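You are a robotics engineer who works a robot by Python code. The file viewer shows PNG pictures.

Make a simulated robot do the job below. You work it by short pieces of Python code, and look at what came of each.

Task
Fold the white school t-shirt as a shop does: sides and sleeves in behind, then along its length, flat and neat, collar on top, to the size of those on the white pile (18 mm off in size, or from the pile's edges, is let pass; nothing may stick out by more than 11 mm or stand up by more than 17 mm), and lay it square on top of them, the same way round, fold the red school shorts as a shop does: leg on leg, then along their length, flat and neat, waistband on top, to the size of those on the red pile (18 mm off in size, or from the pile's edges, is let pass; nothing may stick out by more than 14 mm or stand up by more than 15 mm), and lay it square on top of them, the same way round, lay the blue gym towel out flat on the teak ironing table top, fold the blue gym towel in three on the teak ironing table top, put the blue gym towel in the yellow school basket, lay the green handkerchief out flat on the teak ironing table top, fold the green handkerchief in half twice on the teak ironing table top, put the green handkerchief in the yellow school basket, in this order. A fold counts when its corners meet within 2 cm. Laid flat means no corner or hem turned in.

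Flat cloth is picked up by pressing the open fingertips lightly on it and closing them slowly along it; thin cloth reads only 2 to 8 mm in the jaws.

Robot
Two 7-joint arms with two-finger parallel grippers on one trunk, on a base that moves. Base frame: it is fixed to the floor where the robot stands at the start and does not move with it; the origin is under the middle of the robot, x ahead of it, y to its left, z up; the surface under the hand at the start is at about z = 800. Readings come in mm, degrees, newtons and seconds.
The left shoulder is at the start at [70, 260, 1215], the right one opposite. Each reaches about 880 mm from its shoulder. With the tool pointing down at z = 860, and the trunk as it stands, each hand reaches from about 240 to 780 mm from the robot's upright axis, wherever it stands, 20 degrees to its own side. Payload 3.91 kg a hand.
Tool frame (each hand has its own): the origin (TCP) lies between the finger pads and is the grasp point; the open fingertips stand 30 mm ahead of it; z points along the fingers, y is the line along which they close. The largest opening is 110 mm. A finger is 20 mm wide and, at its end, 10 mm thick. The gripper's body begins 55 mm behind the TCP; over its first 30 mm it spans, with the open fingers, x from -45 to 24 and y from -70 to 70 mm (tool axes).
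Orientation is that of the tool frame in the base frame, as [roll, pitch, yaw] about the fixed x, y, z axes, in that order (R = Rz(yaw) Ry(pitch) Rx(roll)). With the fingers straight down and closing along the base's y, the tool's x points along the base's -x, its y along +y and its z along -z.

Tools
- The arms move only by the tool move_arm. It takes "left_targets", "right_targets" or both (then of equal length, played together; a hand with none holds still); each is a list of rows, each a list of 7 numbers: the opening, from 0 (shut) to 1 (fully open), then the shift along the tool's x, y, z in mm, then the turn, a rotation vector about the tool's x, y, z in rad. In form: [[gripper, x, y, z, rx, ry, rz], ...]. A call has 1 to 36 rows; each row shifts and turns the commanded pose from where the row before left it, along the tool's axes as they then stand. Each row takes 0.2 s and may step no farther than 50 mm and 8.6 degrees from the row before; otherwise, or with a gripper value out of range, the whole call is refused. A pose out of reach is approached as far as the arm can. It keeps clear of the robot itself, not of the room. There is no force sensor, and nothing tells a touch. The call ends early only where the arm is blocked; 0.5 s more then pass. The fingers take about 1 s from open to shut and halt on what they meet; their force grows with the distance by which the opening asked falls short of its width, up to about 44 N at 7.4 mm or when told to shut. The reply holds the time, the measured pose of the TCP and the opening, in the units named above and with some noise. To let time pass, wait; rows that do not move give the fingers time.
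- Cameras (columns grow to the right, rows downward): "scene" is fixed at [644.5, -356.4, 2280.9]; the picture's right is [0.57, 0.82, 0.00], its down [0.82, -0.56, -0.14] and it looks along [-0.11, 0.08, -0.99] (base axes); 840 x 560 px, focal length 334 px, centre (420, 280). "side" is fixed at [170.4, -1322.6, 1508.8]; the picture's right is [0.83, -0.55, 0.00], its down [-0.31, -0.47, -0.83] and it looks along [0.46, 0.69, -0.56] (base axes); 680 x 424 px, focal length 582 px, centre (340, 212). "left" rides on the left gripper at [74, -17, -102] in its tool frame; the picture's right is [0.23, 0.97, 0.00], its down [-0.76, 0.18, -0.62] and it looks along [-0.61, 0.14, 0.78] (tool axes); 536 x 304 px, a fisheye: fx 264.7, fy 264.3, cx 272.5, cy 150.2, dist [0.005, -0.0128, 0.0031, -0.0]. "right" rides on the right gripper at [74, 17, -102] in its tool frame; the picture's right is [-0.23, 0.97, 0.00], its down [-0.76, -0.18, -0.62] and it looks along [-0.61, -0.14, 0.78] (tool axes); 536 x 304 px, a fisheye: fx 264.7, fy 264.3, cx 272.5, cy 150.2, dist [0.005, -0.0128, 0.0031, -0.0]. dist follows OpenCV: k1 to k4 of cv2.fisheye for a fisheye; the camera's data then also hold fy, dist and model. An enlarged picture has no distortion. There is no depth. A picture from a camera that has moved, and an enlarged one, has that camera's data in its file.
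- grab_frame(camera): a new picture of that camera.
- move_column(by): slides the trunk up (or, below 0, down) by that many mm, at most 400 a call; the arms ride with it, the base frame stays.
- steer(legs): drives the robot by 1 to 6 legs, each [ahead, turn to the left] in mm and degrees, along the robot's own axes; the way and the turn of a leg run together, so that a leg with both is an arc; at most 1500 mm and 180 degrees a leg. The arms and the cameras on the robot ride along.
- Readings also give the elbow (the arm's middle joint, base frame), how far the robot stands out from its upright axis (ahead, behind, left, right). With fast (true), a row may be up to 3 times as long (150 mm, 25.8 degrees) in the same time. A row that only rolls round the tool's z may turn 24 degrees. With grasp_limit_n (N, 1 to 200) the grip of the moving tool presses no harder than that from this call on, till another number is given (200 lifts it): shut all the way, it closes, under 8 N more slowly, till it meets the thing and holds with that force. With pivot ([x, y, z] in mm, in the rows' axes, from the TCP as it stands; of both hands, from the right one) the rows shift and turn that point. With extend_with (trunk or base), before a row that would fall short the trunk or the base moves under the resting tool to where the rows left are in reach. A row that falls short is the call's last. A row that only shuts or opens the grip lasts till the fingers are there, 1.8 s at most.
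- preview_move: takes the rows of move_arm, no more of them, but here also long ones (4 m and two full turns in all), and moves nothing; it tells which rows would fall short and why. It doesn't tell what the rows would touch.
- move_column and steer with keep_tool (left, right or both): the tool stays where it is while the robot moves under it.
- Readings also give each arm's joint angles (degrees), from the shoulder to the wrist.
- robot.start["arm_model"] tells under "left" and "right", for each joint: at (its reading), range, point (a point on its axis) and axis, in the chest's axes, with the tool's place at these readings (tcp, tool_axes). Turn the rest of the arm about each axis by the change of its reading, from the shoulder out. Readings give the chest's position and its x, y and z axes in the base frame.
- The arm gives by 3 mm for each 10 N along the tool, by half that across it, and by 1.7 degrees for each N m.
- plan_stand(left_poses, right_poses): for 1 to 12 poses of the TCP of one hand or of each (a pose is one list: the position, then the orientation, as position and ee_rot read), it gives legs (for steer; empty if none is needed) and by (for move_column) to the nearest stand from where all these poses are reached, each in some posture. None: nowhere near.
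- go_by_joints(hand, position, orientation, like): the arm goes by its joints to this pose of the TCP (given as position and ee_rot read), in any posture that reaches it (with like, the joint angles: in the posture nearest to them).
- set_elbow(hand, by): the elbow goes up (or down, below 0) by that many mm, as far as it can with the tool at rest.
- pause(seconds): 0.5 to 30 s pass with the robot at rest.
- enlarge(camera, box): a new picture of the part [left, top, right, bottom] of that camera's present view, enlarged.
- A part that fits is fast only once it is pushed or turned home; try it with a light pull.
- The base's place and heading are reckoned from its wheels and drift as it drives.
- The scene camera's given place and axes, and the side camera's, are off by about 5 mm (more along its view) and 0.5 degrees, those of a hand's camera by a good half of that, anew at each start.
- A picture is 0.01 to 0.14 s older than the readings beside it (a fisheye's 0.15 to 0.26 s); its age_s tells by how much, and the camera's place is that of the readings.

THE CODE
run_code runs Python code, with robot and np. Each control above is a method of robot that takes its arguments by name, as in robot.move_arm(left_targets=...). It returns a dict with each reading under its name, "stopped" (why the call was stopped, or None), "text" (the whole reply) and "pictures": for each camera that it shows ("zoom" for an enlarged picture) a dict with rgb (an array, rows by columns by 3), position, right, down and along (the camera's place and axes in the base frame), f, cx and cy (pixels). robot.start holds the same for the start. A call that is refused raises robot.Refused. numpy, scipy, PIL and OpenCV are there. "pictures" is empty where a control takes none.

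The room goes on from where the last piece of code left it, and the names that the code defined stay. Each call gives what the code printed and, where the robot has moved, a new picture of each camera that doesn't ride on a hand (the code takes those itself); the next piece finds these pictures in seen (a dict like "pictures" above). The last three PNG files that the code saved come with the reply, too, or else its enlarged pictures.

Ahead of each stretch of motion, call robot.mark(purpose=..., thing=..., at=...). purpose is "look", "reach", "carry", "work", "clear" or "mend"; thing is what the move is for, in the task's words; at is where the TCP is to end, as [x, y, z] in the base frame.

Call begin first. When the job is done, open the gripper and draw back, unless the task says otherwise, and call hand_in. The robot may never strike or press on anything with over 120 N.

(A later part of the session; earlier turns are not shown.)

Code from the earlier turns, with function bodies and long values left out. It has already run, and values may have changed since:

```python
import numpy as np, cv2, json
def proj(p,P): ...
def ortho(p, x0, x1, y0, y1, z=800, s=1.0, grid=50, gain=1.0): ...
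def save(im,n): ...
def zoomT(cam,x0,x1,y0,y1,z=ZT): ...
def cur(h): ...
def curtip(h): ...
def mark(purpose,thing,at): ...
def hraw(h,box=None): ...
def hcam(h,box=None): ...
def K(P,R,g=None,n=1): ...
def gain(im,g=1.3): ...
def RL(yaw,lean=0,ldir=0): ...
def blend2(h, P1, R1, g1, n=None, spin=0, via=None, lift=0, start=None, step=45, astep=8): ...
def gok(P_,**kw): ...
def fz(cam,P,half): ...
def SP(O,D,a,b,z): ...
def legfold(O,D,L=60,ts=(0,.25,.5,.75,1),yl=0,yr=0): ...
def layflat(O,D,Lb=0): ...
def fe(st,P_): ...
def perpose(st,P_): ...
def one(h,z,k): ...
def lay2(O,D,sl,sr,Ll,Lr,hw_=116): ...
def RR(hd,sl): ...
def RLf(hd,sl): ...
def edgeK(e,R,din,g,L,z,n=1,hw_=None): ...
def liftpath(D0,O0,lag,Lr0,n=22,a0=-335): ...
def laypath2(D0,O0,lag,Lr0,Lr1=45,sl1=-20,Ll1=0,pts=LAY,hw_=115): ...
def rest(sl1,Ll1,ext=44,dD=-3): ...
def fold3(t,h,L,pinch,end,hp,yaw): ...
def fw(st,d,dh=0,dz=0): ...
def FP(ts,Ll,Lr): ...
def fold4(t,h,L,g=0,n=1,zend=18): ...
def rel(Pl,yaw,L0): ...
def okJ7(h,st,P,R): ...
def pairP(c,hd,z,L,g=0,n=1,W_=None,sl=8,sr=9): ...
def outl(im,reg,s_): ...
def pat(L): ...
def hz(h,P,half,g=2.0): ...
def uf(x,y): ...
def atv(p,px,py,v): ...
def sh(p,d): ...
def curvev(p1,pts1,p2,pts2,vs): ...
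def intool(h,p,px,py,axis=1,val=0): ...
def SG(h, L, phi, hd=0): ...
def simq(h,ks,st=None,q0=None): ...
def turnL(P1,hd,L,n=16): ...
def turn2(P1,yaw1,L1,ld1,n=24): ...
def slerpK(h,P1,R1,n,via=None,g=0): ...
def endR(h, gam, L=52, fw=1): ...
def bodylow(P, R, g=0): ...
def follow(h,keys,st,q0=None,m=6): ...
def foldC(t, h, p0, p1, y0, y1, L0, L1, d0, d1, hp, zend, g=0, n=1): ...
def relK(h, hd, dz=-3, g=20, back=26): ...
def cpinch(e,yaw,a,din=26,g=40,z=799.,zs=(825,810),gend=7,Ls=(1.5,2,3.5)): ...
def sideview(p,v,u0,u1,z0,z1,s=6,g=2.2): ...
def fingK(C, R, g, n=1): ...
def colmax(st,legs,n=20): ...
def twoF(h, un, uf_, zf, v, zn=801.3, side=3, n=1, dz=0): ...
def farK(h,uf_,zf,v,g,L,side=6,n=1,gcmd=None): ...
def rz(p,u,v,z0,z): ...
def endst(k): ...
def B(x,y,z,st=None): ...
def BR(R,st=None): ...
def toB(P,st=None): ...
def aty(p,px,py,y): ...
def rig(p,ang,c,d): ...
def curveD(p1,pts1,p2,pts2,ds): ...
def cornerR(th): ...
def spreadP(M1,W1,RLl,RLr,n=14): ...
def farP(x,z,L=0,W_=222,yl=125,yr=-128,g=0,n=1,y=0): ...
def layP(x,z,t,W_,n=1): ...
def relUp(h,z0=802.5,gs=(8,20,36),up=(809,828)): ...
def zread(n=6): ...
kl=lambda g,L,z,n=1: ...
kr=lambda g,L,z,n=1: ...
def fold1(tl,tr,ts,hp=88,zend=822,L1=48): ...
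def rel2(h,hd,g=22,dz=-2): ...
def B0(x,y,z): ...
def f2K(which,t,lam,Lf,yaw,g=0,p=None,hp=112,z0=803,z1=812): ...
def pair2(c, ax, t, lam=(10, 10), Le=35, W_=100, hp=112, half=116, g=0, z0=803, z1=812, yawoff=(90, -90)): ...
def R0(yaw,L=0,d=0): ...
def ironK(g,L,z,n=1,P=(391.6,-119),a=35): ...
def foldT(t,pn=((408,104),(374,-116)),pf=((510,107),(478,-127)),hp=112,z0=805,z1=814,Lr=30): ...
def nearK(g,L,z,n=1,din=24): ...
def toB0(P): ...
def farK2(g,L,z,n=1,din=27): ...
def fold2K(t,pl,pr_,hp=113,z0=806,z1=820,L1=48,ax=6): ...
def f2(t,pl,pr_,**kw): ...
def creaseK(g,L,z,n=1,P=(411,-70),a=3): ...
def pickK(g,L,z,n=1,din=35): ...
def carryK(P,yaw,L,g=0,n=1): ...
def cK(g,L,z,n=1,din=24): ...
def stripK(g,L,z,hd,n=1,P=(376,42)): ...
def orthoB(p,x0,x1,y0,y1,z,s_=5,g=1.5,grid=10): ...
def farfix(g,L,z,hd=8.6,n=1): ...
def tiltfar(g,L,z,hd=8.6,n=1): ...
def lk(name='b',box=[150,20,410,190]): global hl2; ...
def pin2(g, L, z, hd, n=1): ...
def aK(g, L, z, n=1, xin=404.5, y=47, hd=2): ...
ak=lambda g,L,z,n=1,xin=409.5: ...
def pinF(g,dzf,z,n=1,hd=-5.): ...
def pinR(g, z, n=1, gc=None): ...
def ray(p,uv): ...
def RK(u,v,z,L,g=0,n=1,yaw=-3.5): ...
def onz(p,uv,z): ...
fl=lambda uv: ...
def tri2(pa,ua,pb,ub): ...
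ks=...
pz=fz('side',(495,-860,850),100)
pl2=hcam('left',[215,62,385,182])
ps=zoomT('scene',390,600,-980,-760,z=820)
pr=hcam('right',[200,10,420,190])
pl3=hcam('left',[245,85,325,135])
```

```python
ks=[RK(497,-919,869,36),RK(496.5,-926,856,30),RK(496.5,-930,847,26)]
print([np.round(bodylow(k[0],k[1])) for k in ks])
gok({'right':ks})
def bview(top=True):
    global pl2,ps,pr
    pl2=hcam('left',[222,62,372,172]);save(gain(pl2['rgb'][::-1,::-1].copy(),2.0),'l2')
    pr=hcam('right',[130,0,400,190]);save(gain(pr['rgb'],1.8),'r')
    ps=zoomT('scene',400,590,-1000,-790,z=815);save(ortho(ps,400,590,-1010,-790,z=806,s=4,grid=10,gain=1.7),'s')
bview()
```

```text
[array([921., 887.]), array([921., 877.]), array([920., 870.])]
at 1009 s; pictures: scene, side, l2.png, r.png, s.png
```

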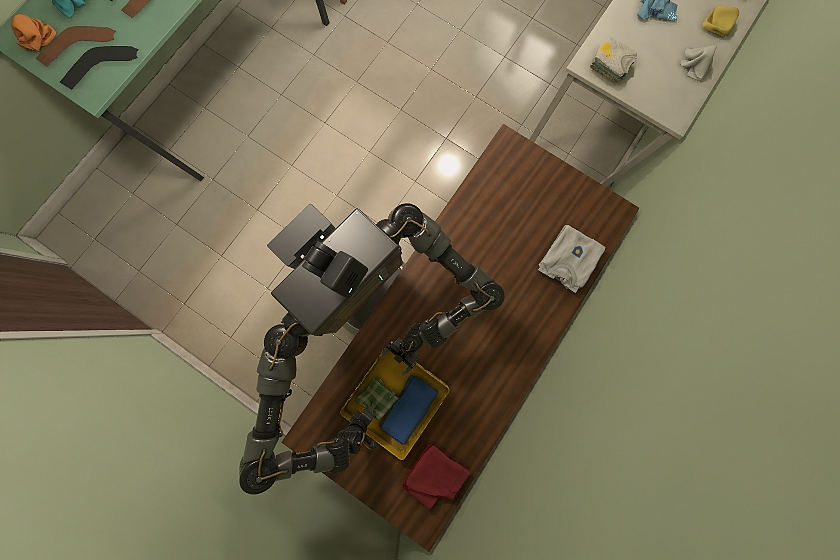

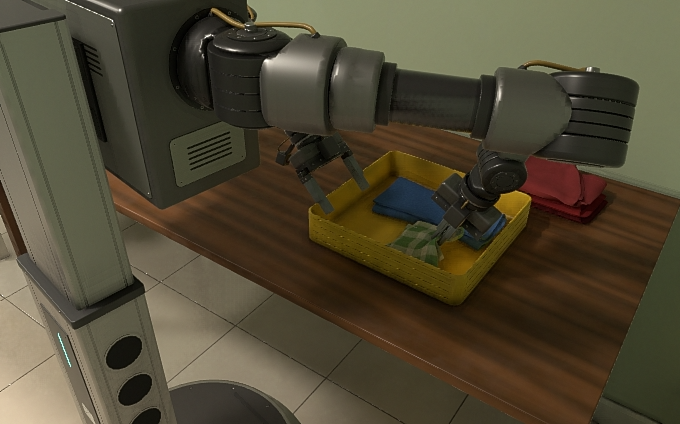

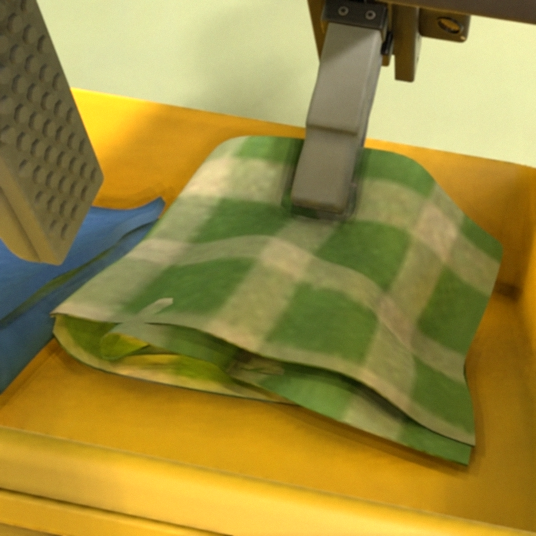

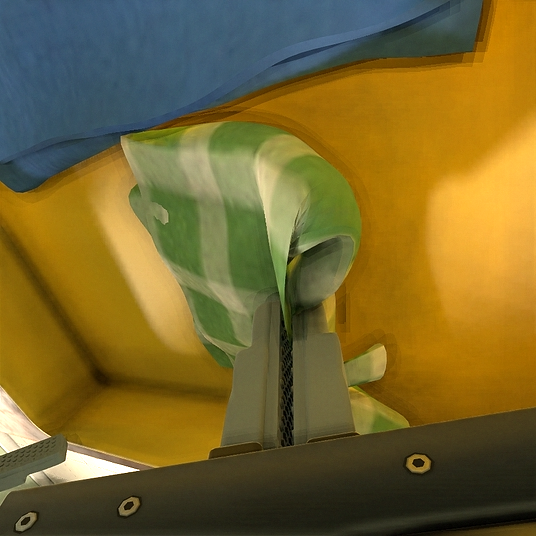

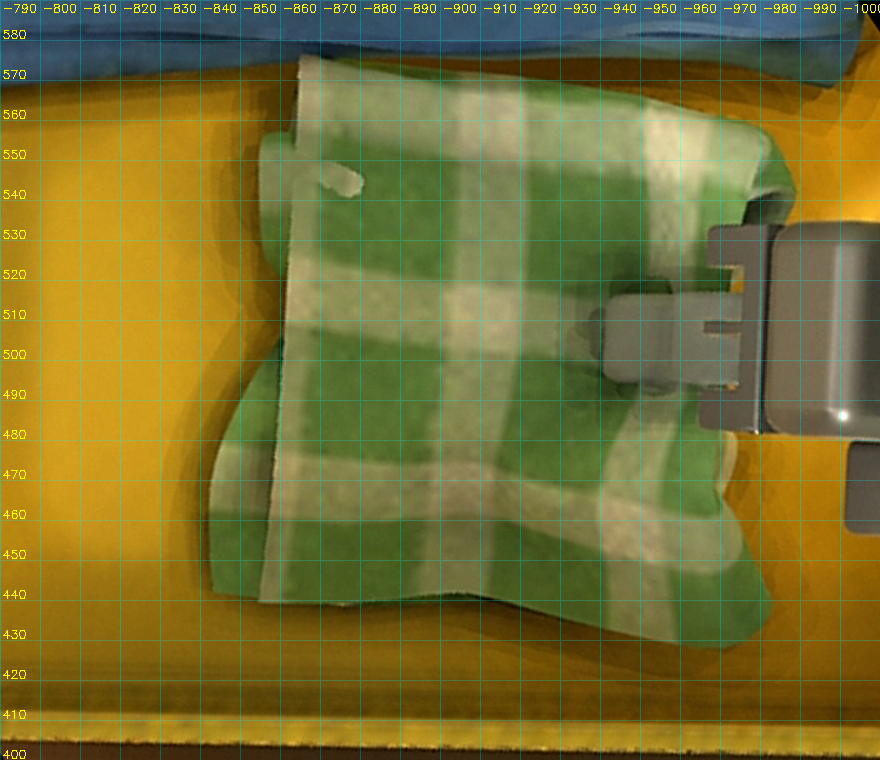

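```python
pl3=hcam('left',[236,68,346,138]);save(gain(pl3['rgb'][::-1,::-1].copy(),2.4),'l3')
save(ortho(pl3,410,590,-910,-810,z=806.5,s=5,grid=10,gain=2.3),'o')
print(pl3['position'])
```

```text
[ 466.09 -597.7   921.56]
at 1009 s; pictures: l3.png, o.png
```

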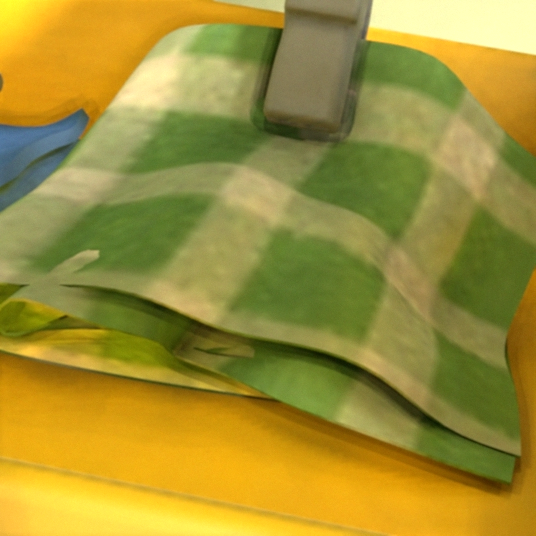

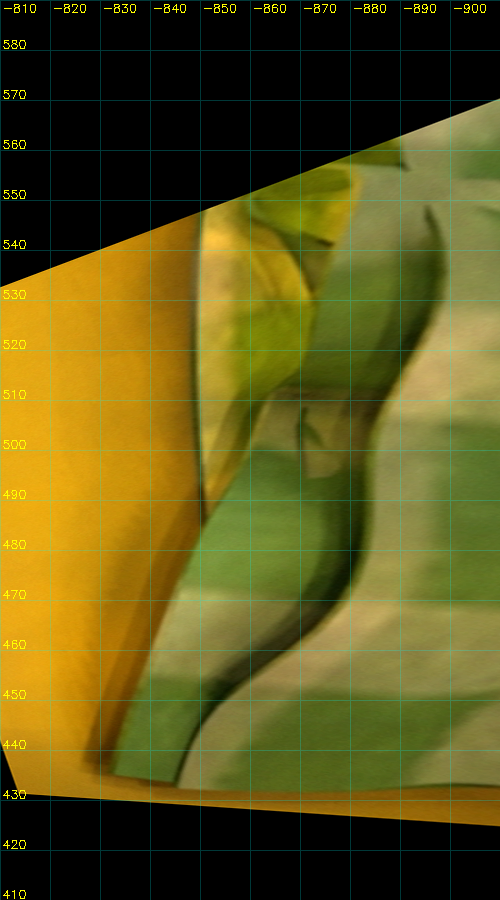

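```python
ks=[RK(496.5,-932,839,23),RK(496.5,-934,832,20)]
print([np.round(bodylow(k[0],k[1])) for k in ks])
gok({'right':ks})
bview()
save(ortho(pl2,410,590,-910,-810,z=806.5,s=5,grid=10,gain=2.3),'r')
```

```text
[array([918., 863.]), array([916., 857.])]
at 1010 s; pictures: scene, side, l2.png, s.png, r.png
```

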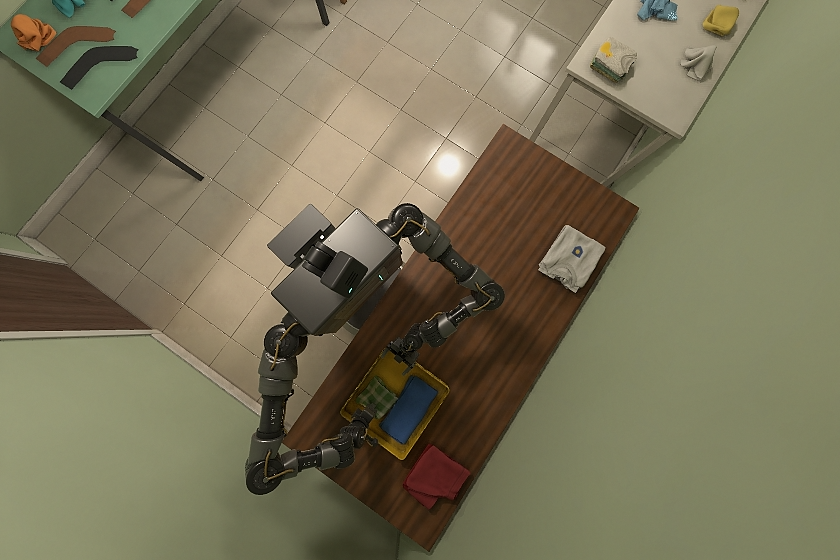

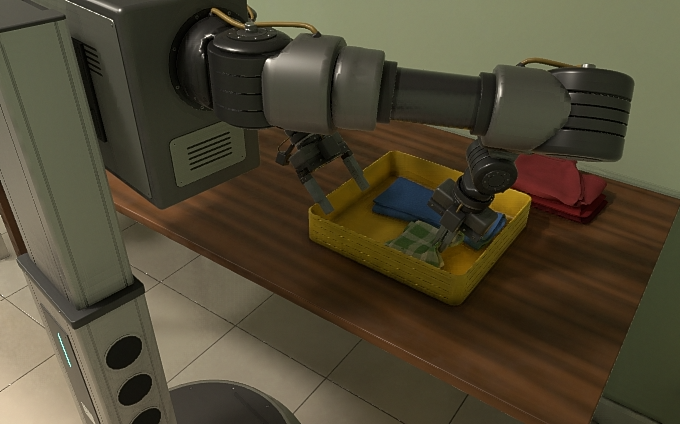

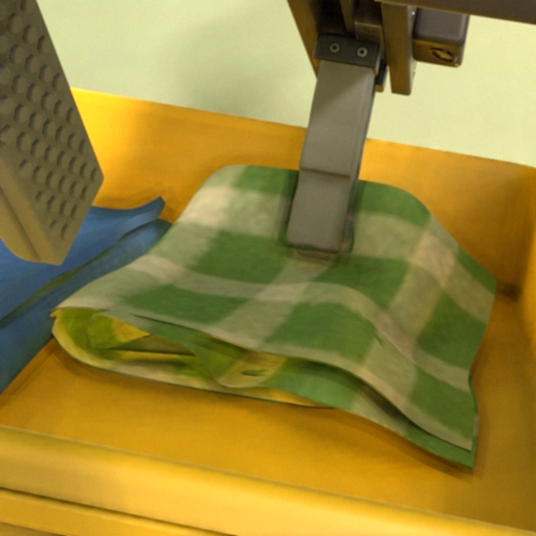

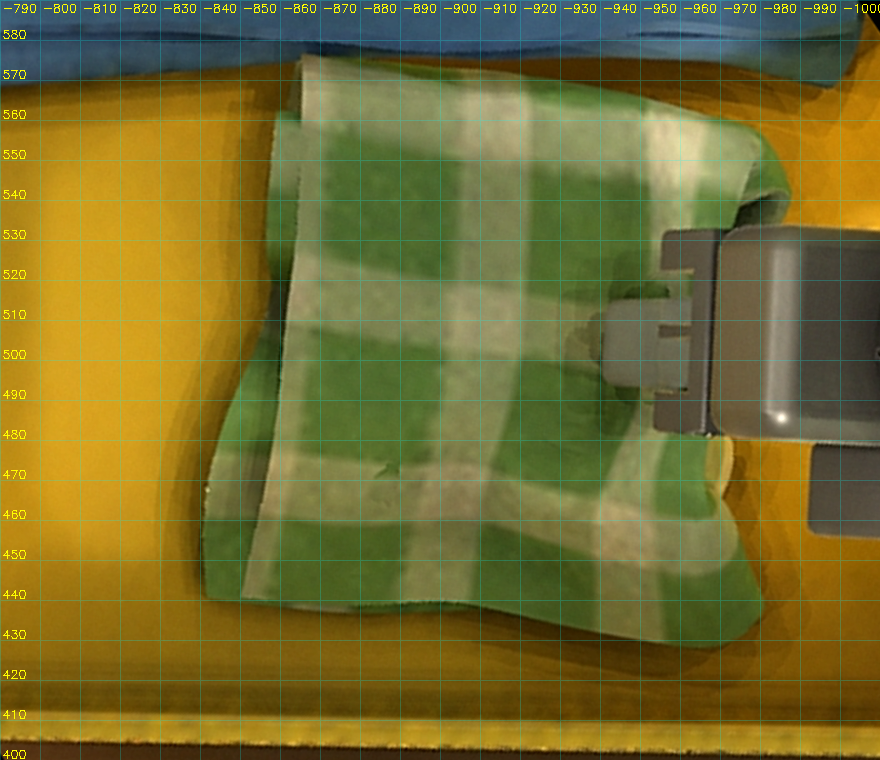

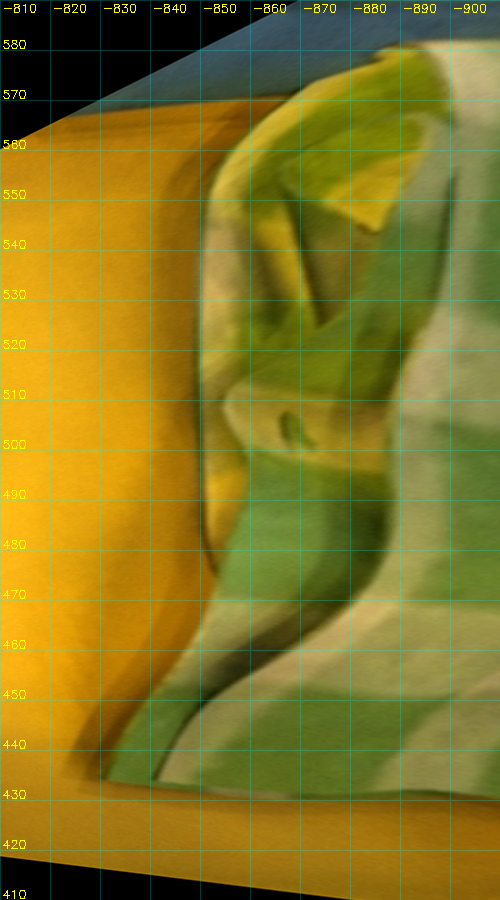

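```python
ks=[RK(496.5,-939,831,19,yaw=-1.5),RK(496.5,-944,830,18,yaw=.5),RK(496.5,-949,829,17,yaw=2.5)]
print([np.round(bodylow(k[0],k[1])) for k in ks])
gok({'right':ks})
bview()
save(ortho(pl2,410,590,-920,-820,z=806.5,s=5,grid=10,gain=2.3),'r')
```

```text
[array([917., 856.]), array([918., 855.]), array([918., 855.])]
at 1011 s; pictures: scene, side, l2.png, s.png, r.png
```

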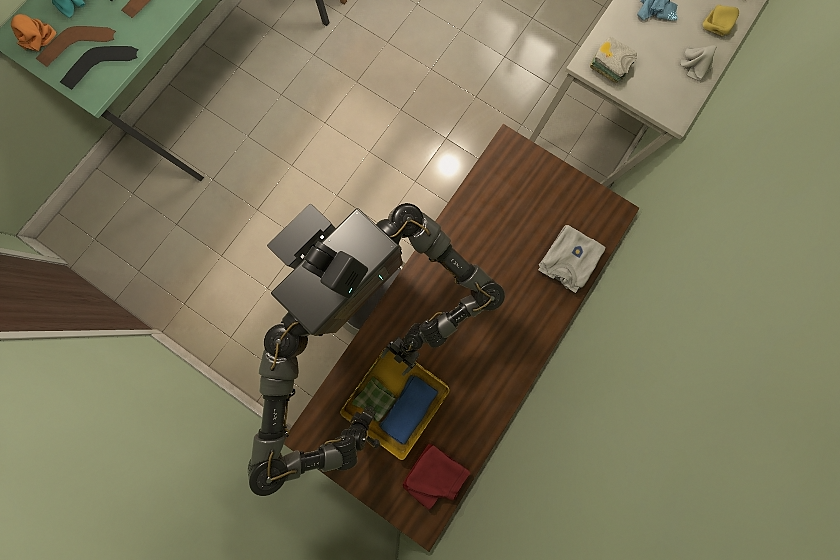

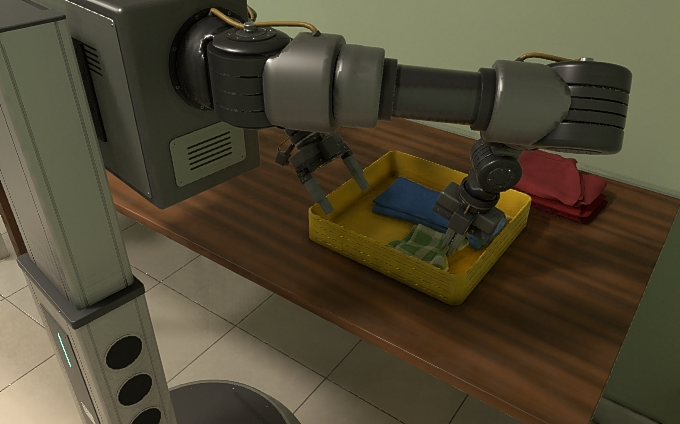

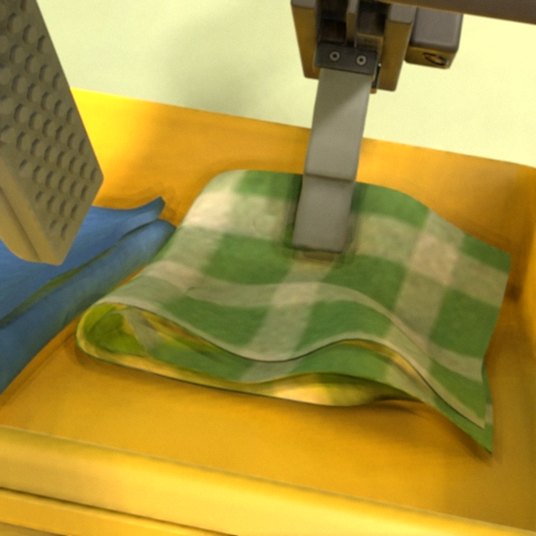

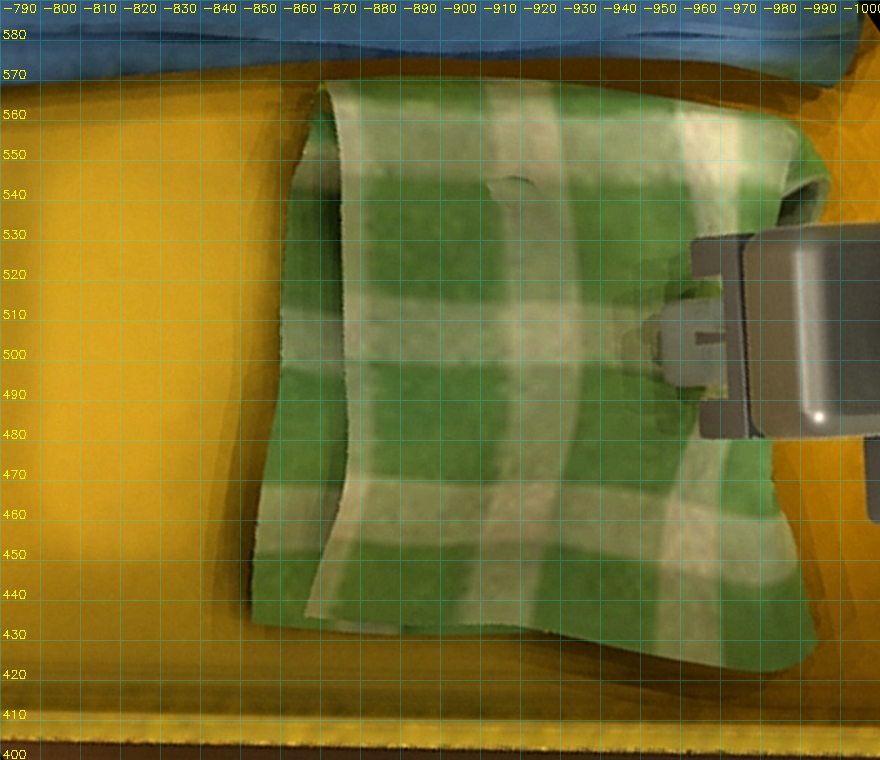

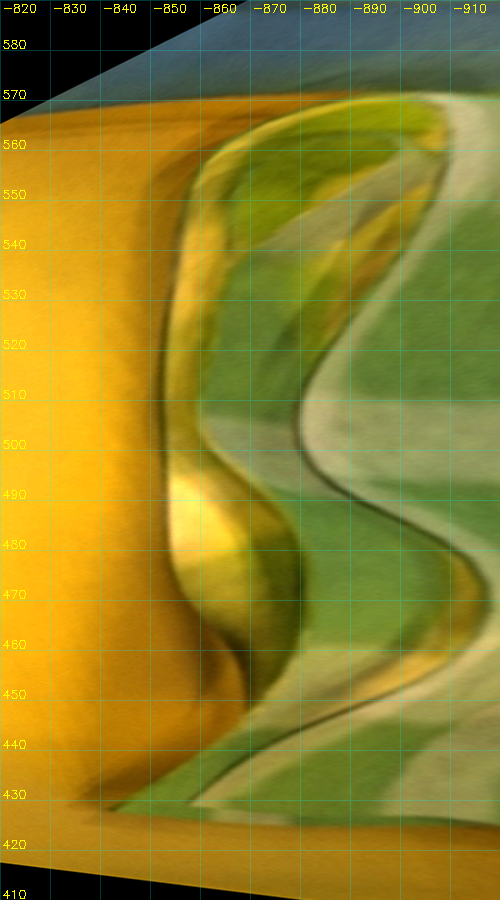

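```python
ks=[RK(499,-953,829,14.5,yaw=2.2),RK(501.5,-957,829,12,yaw=1.9),RK(504,-960,829,10,yaw=1.5)]
gok({'right':ks})
bview()
save(ortho(pl2,410,590,-930,-830,z=806.5,s=5,grid=10,gain=2.3),'r')
```

```text
at 1012 s; pictures: scene, side, l2.png, s.png, r.png
```

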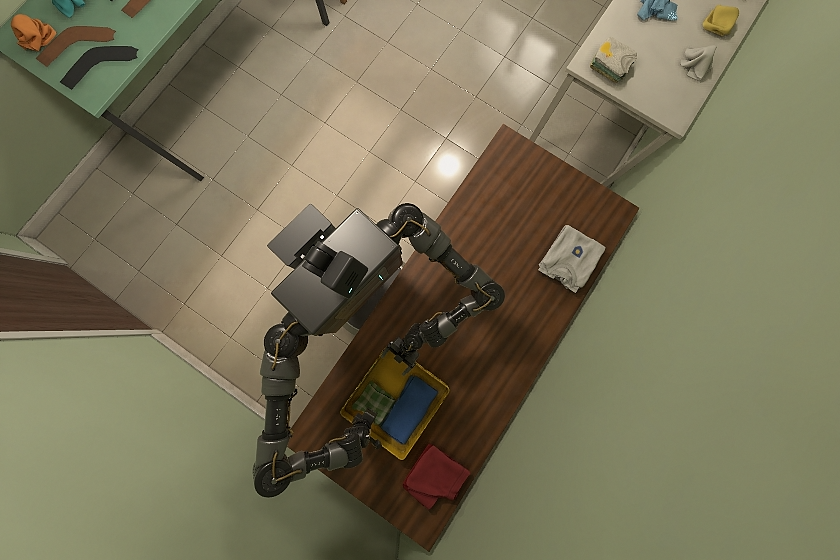

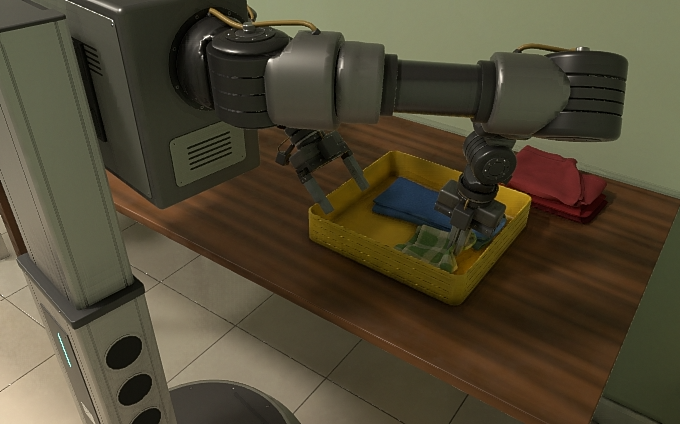

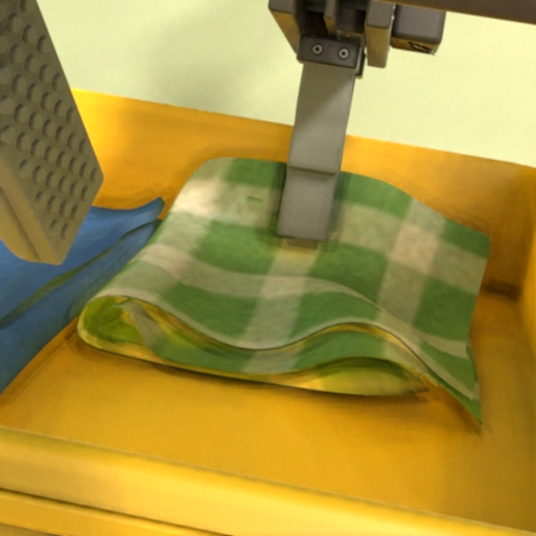

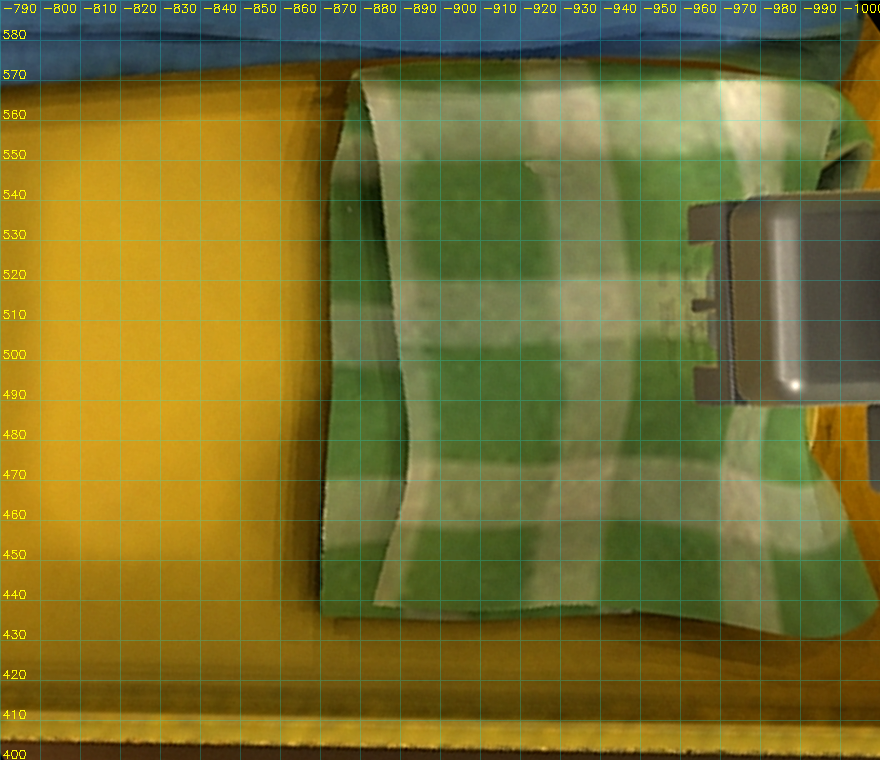

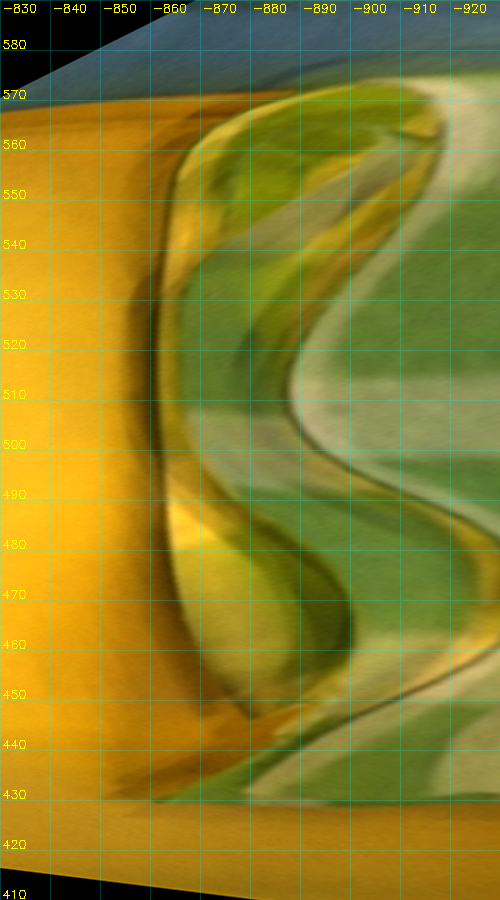

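```python
Rr=cur('right')[1];P0=curtip('right');yo=Rr[:,1]*np.sign(-Rr[1,1])  # toward the outer finger
print(yo)
mark('clear','green handkerchief',(520,-960,960))
ks=[K(P0+yo*2,Rr,7),K(P0+yo*7,Rr,16),K(P0+yo*12+[0,0,2],Rr,26),K(P0+yo*14+[0,0,8],Rr,30),K(P0+yo*14+[0,-2,22],Rr,30),K(P0+yo*13+[0,-3,42],RL(1.5,8,91.5),30),K(P0+yo*12+[0,-3,66],RL(1.5,6,91.5),32)]
gok({'right':ks})
bview()
save(ortho(pl2,410,590,-930,-830,z=806.5,s=5,grid=10,gain=2.3),'o')
```

```text
[ 0.03 -0.98 -0.17]
at 1014 s; pictures: scene, side, r.png, s.png, o.png
```

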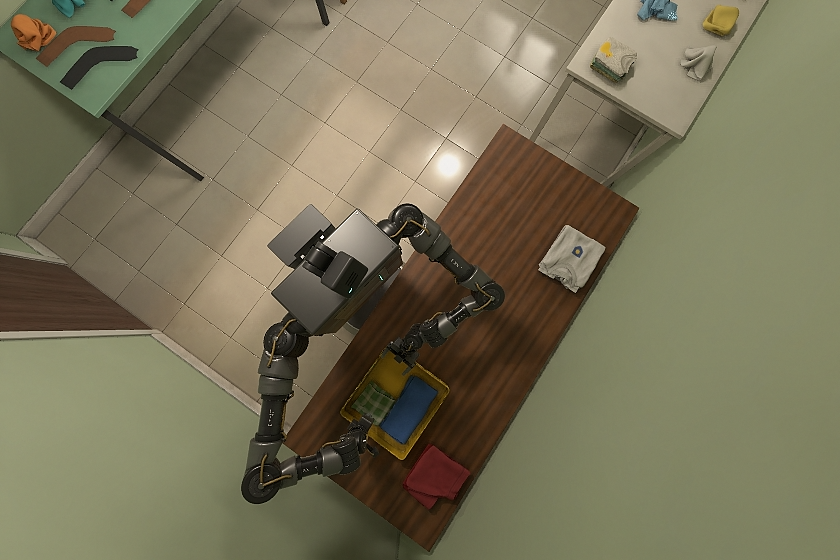

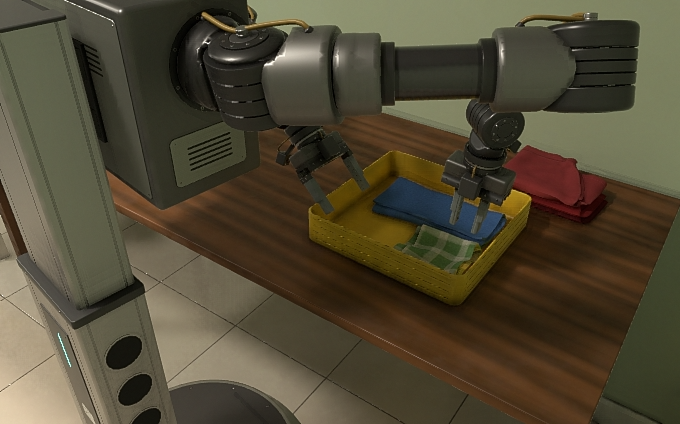

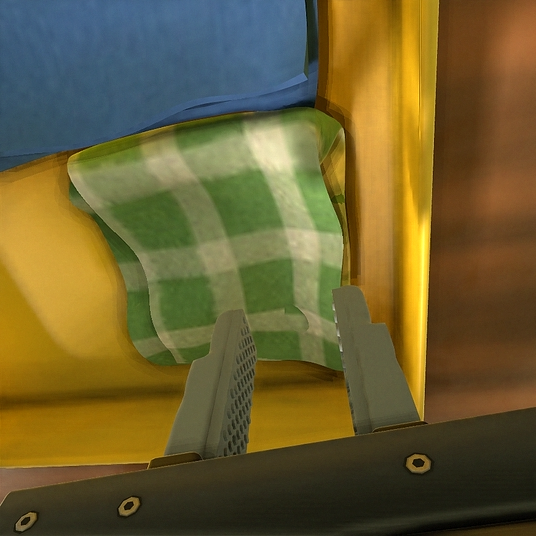

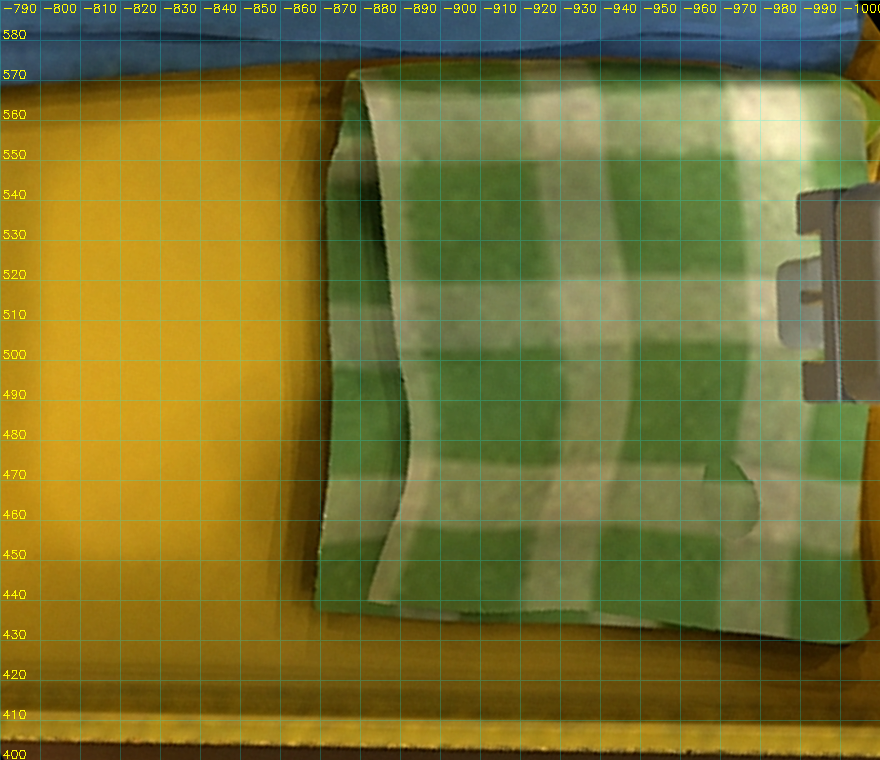

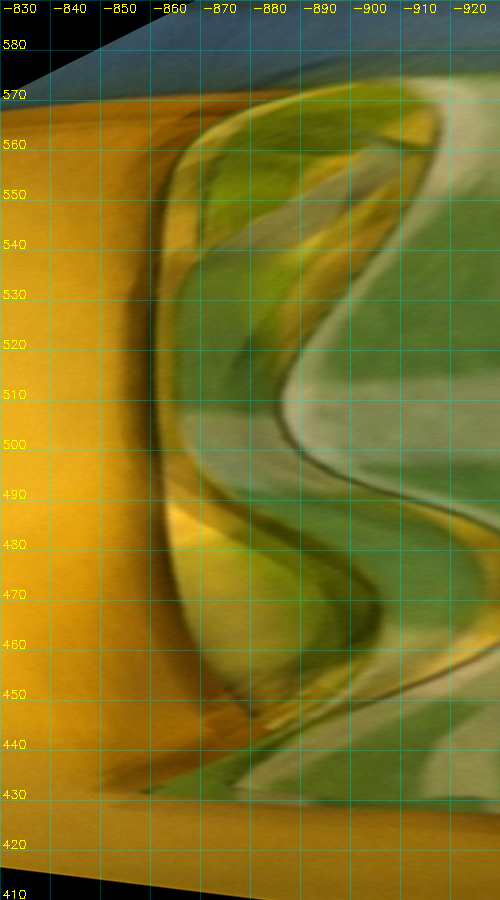

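```python
pl3=hcam('left',[228,78,298,128]);save(gain(pl3['rgb'][::-1,::-1].copy(),2.6),'l3')
save(gain(pl2['rgb'][::-1,::-1].copy(),2.1),'l2')
pr=hcam('right',[120,20,380,200]);save(ortho(pr,400,590,-1040,-840,z=810,s=4,grid=10,gain=1.8),'r')
```

```text
at 1014 s; pictures: l3.png, l2.png, r.png
```

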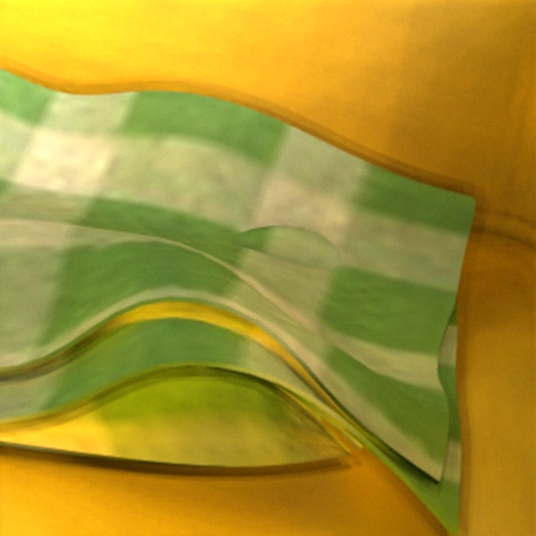

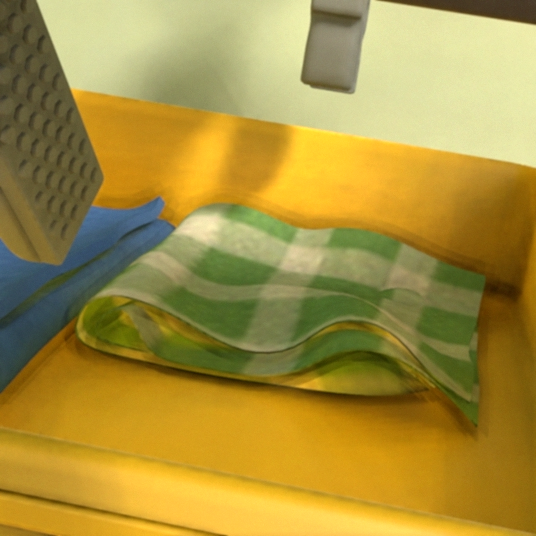

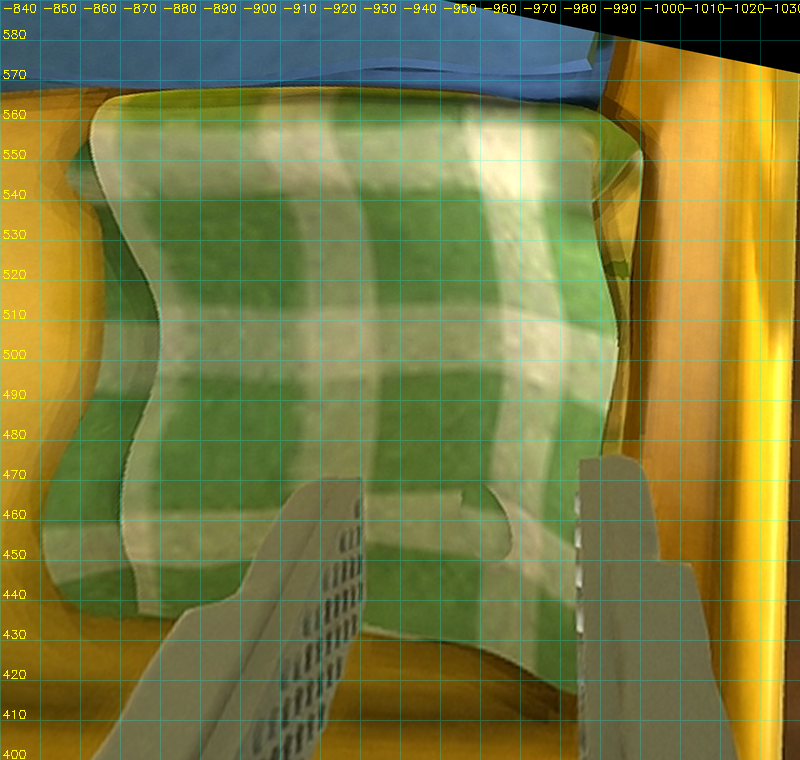

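```python
plA=pl3
R=RL(68,44,248);P=np.array([530,-735,894.])
mark('look','green handkerchief',P-30*R[:,2])
gok({'left':blend2('left',P,R,100)})
pl=hcam('left')
def rawuv(h,P):
    p=hraw(h,None) if False else None
    Pm,Rm=cur(h);c=Pm+Rm@np.array([74,-17,-102.]);v=Rm.T@(np.array(P,float)-c)
    x,y,z=v@np.array([.23,.97,0]),v@np.array([-.76,.18,-.62]),v@np.array([-.61,.14,.78]);r=np.hypot(x,y);th=np.arctan2(r,z)
    return 272.5+264.7*th*x/r,150.2+264.3*th*y/r
a,b=rawuv('left',(452,-866,813));print(a,b)
plB=hcam('left',[int(a-32),int(b-24),int(a+32),int(b+24)]);save(gain(plB['rgb'][::-1,::-1].copy(),2.6),'l3')
plC=hcam('left',[int(a-45),int(b-45),int(a+115),int(b+65)]);save(gain(plC['rgb'][::-1,::-1].copy(),2.2),'l2')
```

```text
243.09450350597848 76.40972608124575
at 1016 s; pictures: scene, side, l3.png, l2.png
```

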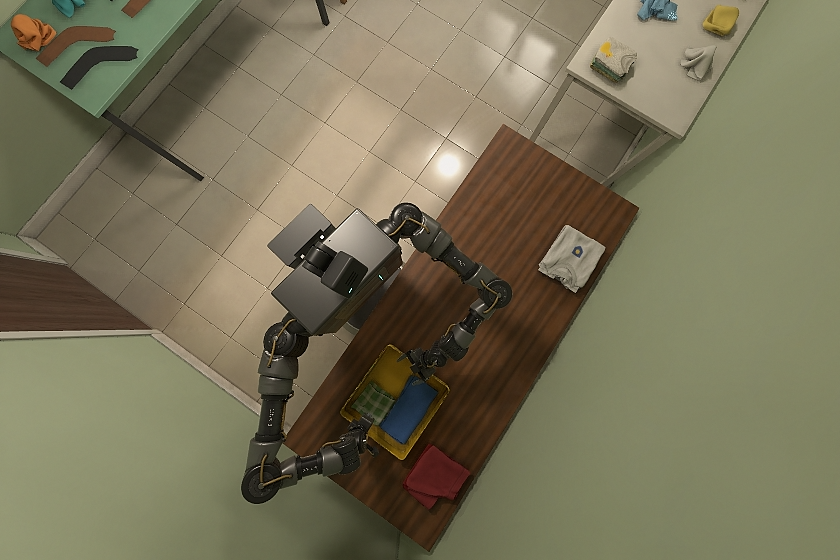

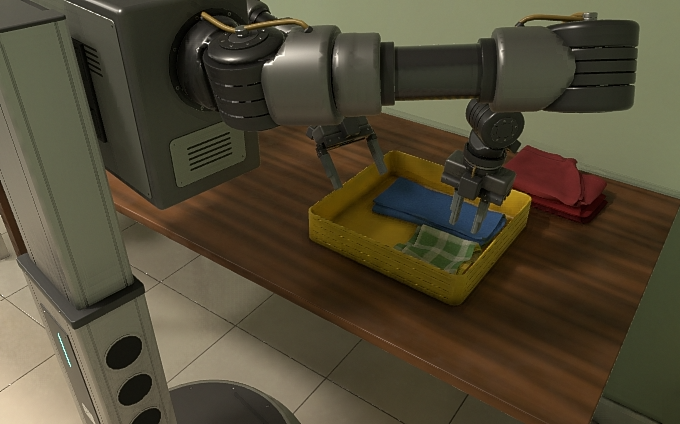

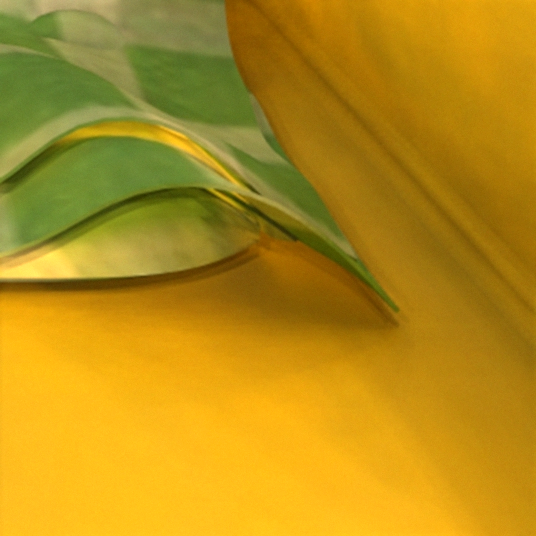

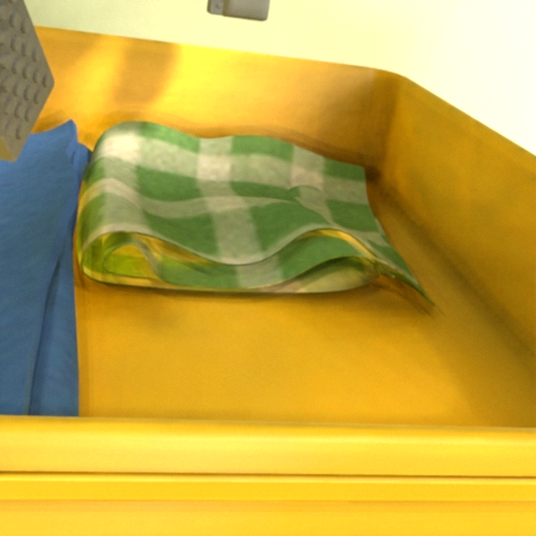

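```python
import cv2,itertools
def big(p,box,g=2.6):
    im=gain(p['rgb'][::-1,::-1].copy(),g)[box[1]:box[3],box[0]:box[2]];return cv2.resize(im,None,fx=4,fy=4,interpolation=cv2.INTER_CUBIC)
save(np.hstack([big(plA,(290,376,470,536)),big(plB,(230,170,410,330))]),'z')
pts={'D':((350,455),(262,238)),'B':((362,446),(297,240)),'A':((459,537),(399,312)),'C':((440,480),(357,260))}
Q={}
for k_,(a,b) in pts.items():
    Q[k_],e=tri2(plA,fl(a),plB,fl(b));print(k_,Q[k_],e)
for a,b in itertools.combinations(Q,2): print(a,b,round(np.linalg.norm(Q[a]-Q[b]),1))
```

```text
D [ 445.6 -883.5  805.1] 0.1
B [ 445.  -871.2  811.2] 0.9
A [ 430.2 -862.4  804.3] 0.7
C [ 432.7 -874.7  806.8] 0.9
D B 13.7
D A 26.1
D C 15.7
B A 18.5
B C 13.5
A C 12.8
at 1016 s; pictures: z.png
```

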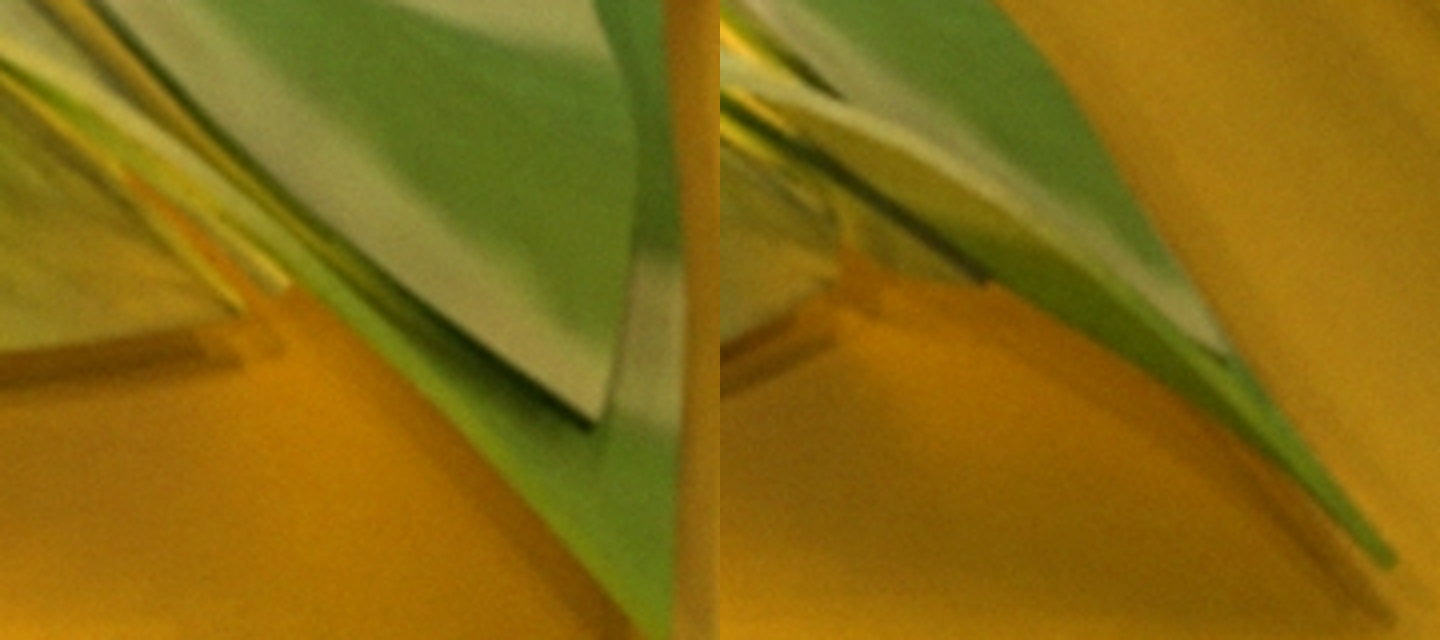

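```python
ps=zoomT('scene',400,590,-1040,-850,z=815);save(ortho(ps,400,590,-1040,-850,z=806,s=4.5,grid=10,gain=1.8),'s')
pr=hcam('right',[230,100,340,185]);save(gain(pr['rgb'],2.0),'r')
pz=fz('side',(490,-950,825),75);save(gain(pz['rgb'],1.8),'z')
```

```text
at 1016 s; pictures: s.png, r.png, z.png
```

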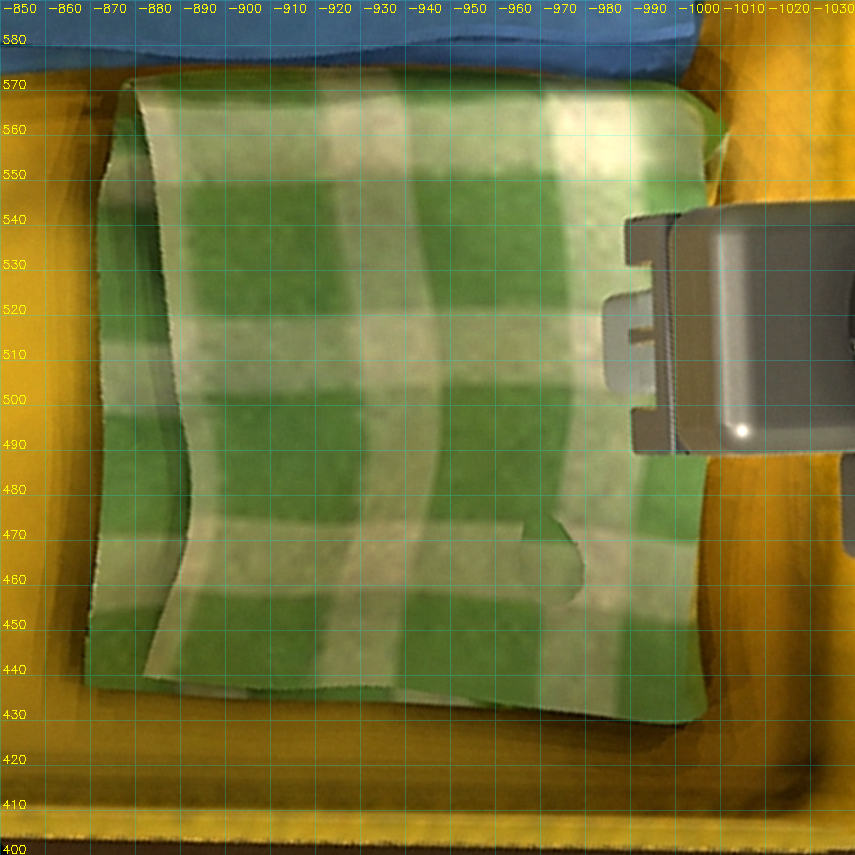

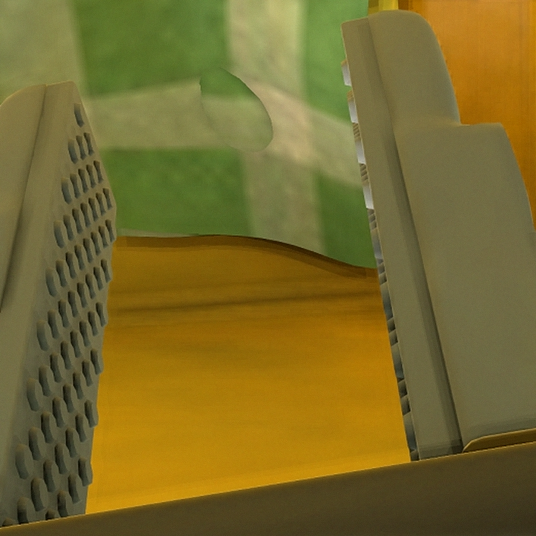

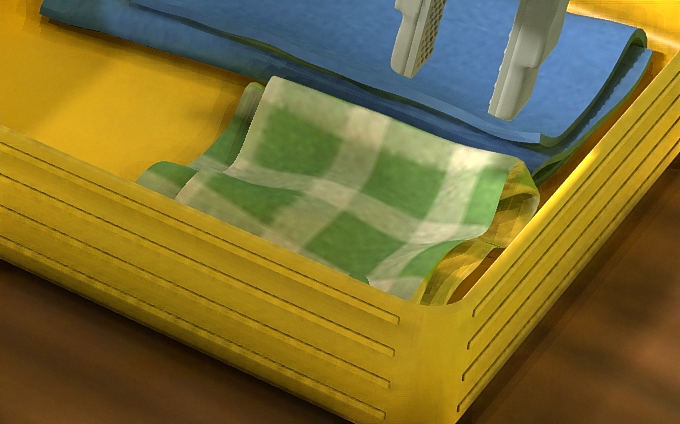

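```python
pz2=fz('side',(490,-992,825),38);save(gain(pz2['rgb'],2.0),'z')
print([ (u,proj(pz2,np.array([u,-1003,806.])).round()) for u in(560,530,500,470,450)])
# surface heights from the two left views and the scene picture
def hs(P2,pcam,uv):
    o_,r_=ray(ps,proj(ps,np.array([*P2,806.])))
    return tri2(ps,proj(ps,np.array([*P2,806.])),pcam,uv)
print('poke',hs((473,-967),plA,fl((262,232))),hs((473,-967),pr,(225,72)))
print('top tube near end',hs((431,-1006),plA,fl((474,198))))
print('A',hs((437.5,-869),plA,fl((459,537))))
```

```text
[(560, array([525., 139.])), (530, array([465., 210.])), (500, array([403., 285.])), (470, array([339., 362.])), (450, array([295., 415.]))]
poke (array([ 468.3, -965. ,  812.8]), 9.4) (array([ 473.2, -962.9,  820.1]), 0.4)
top tube near end (array([  426.1, -1002. ,   817.2]), 10.5)
A (array([ 433.3, -869.2,  801.9]), 8.2)
at 1016 s; pictures: z.png
```

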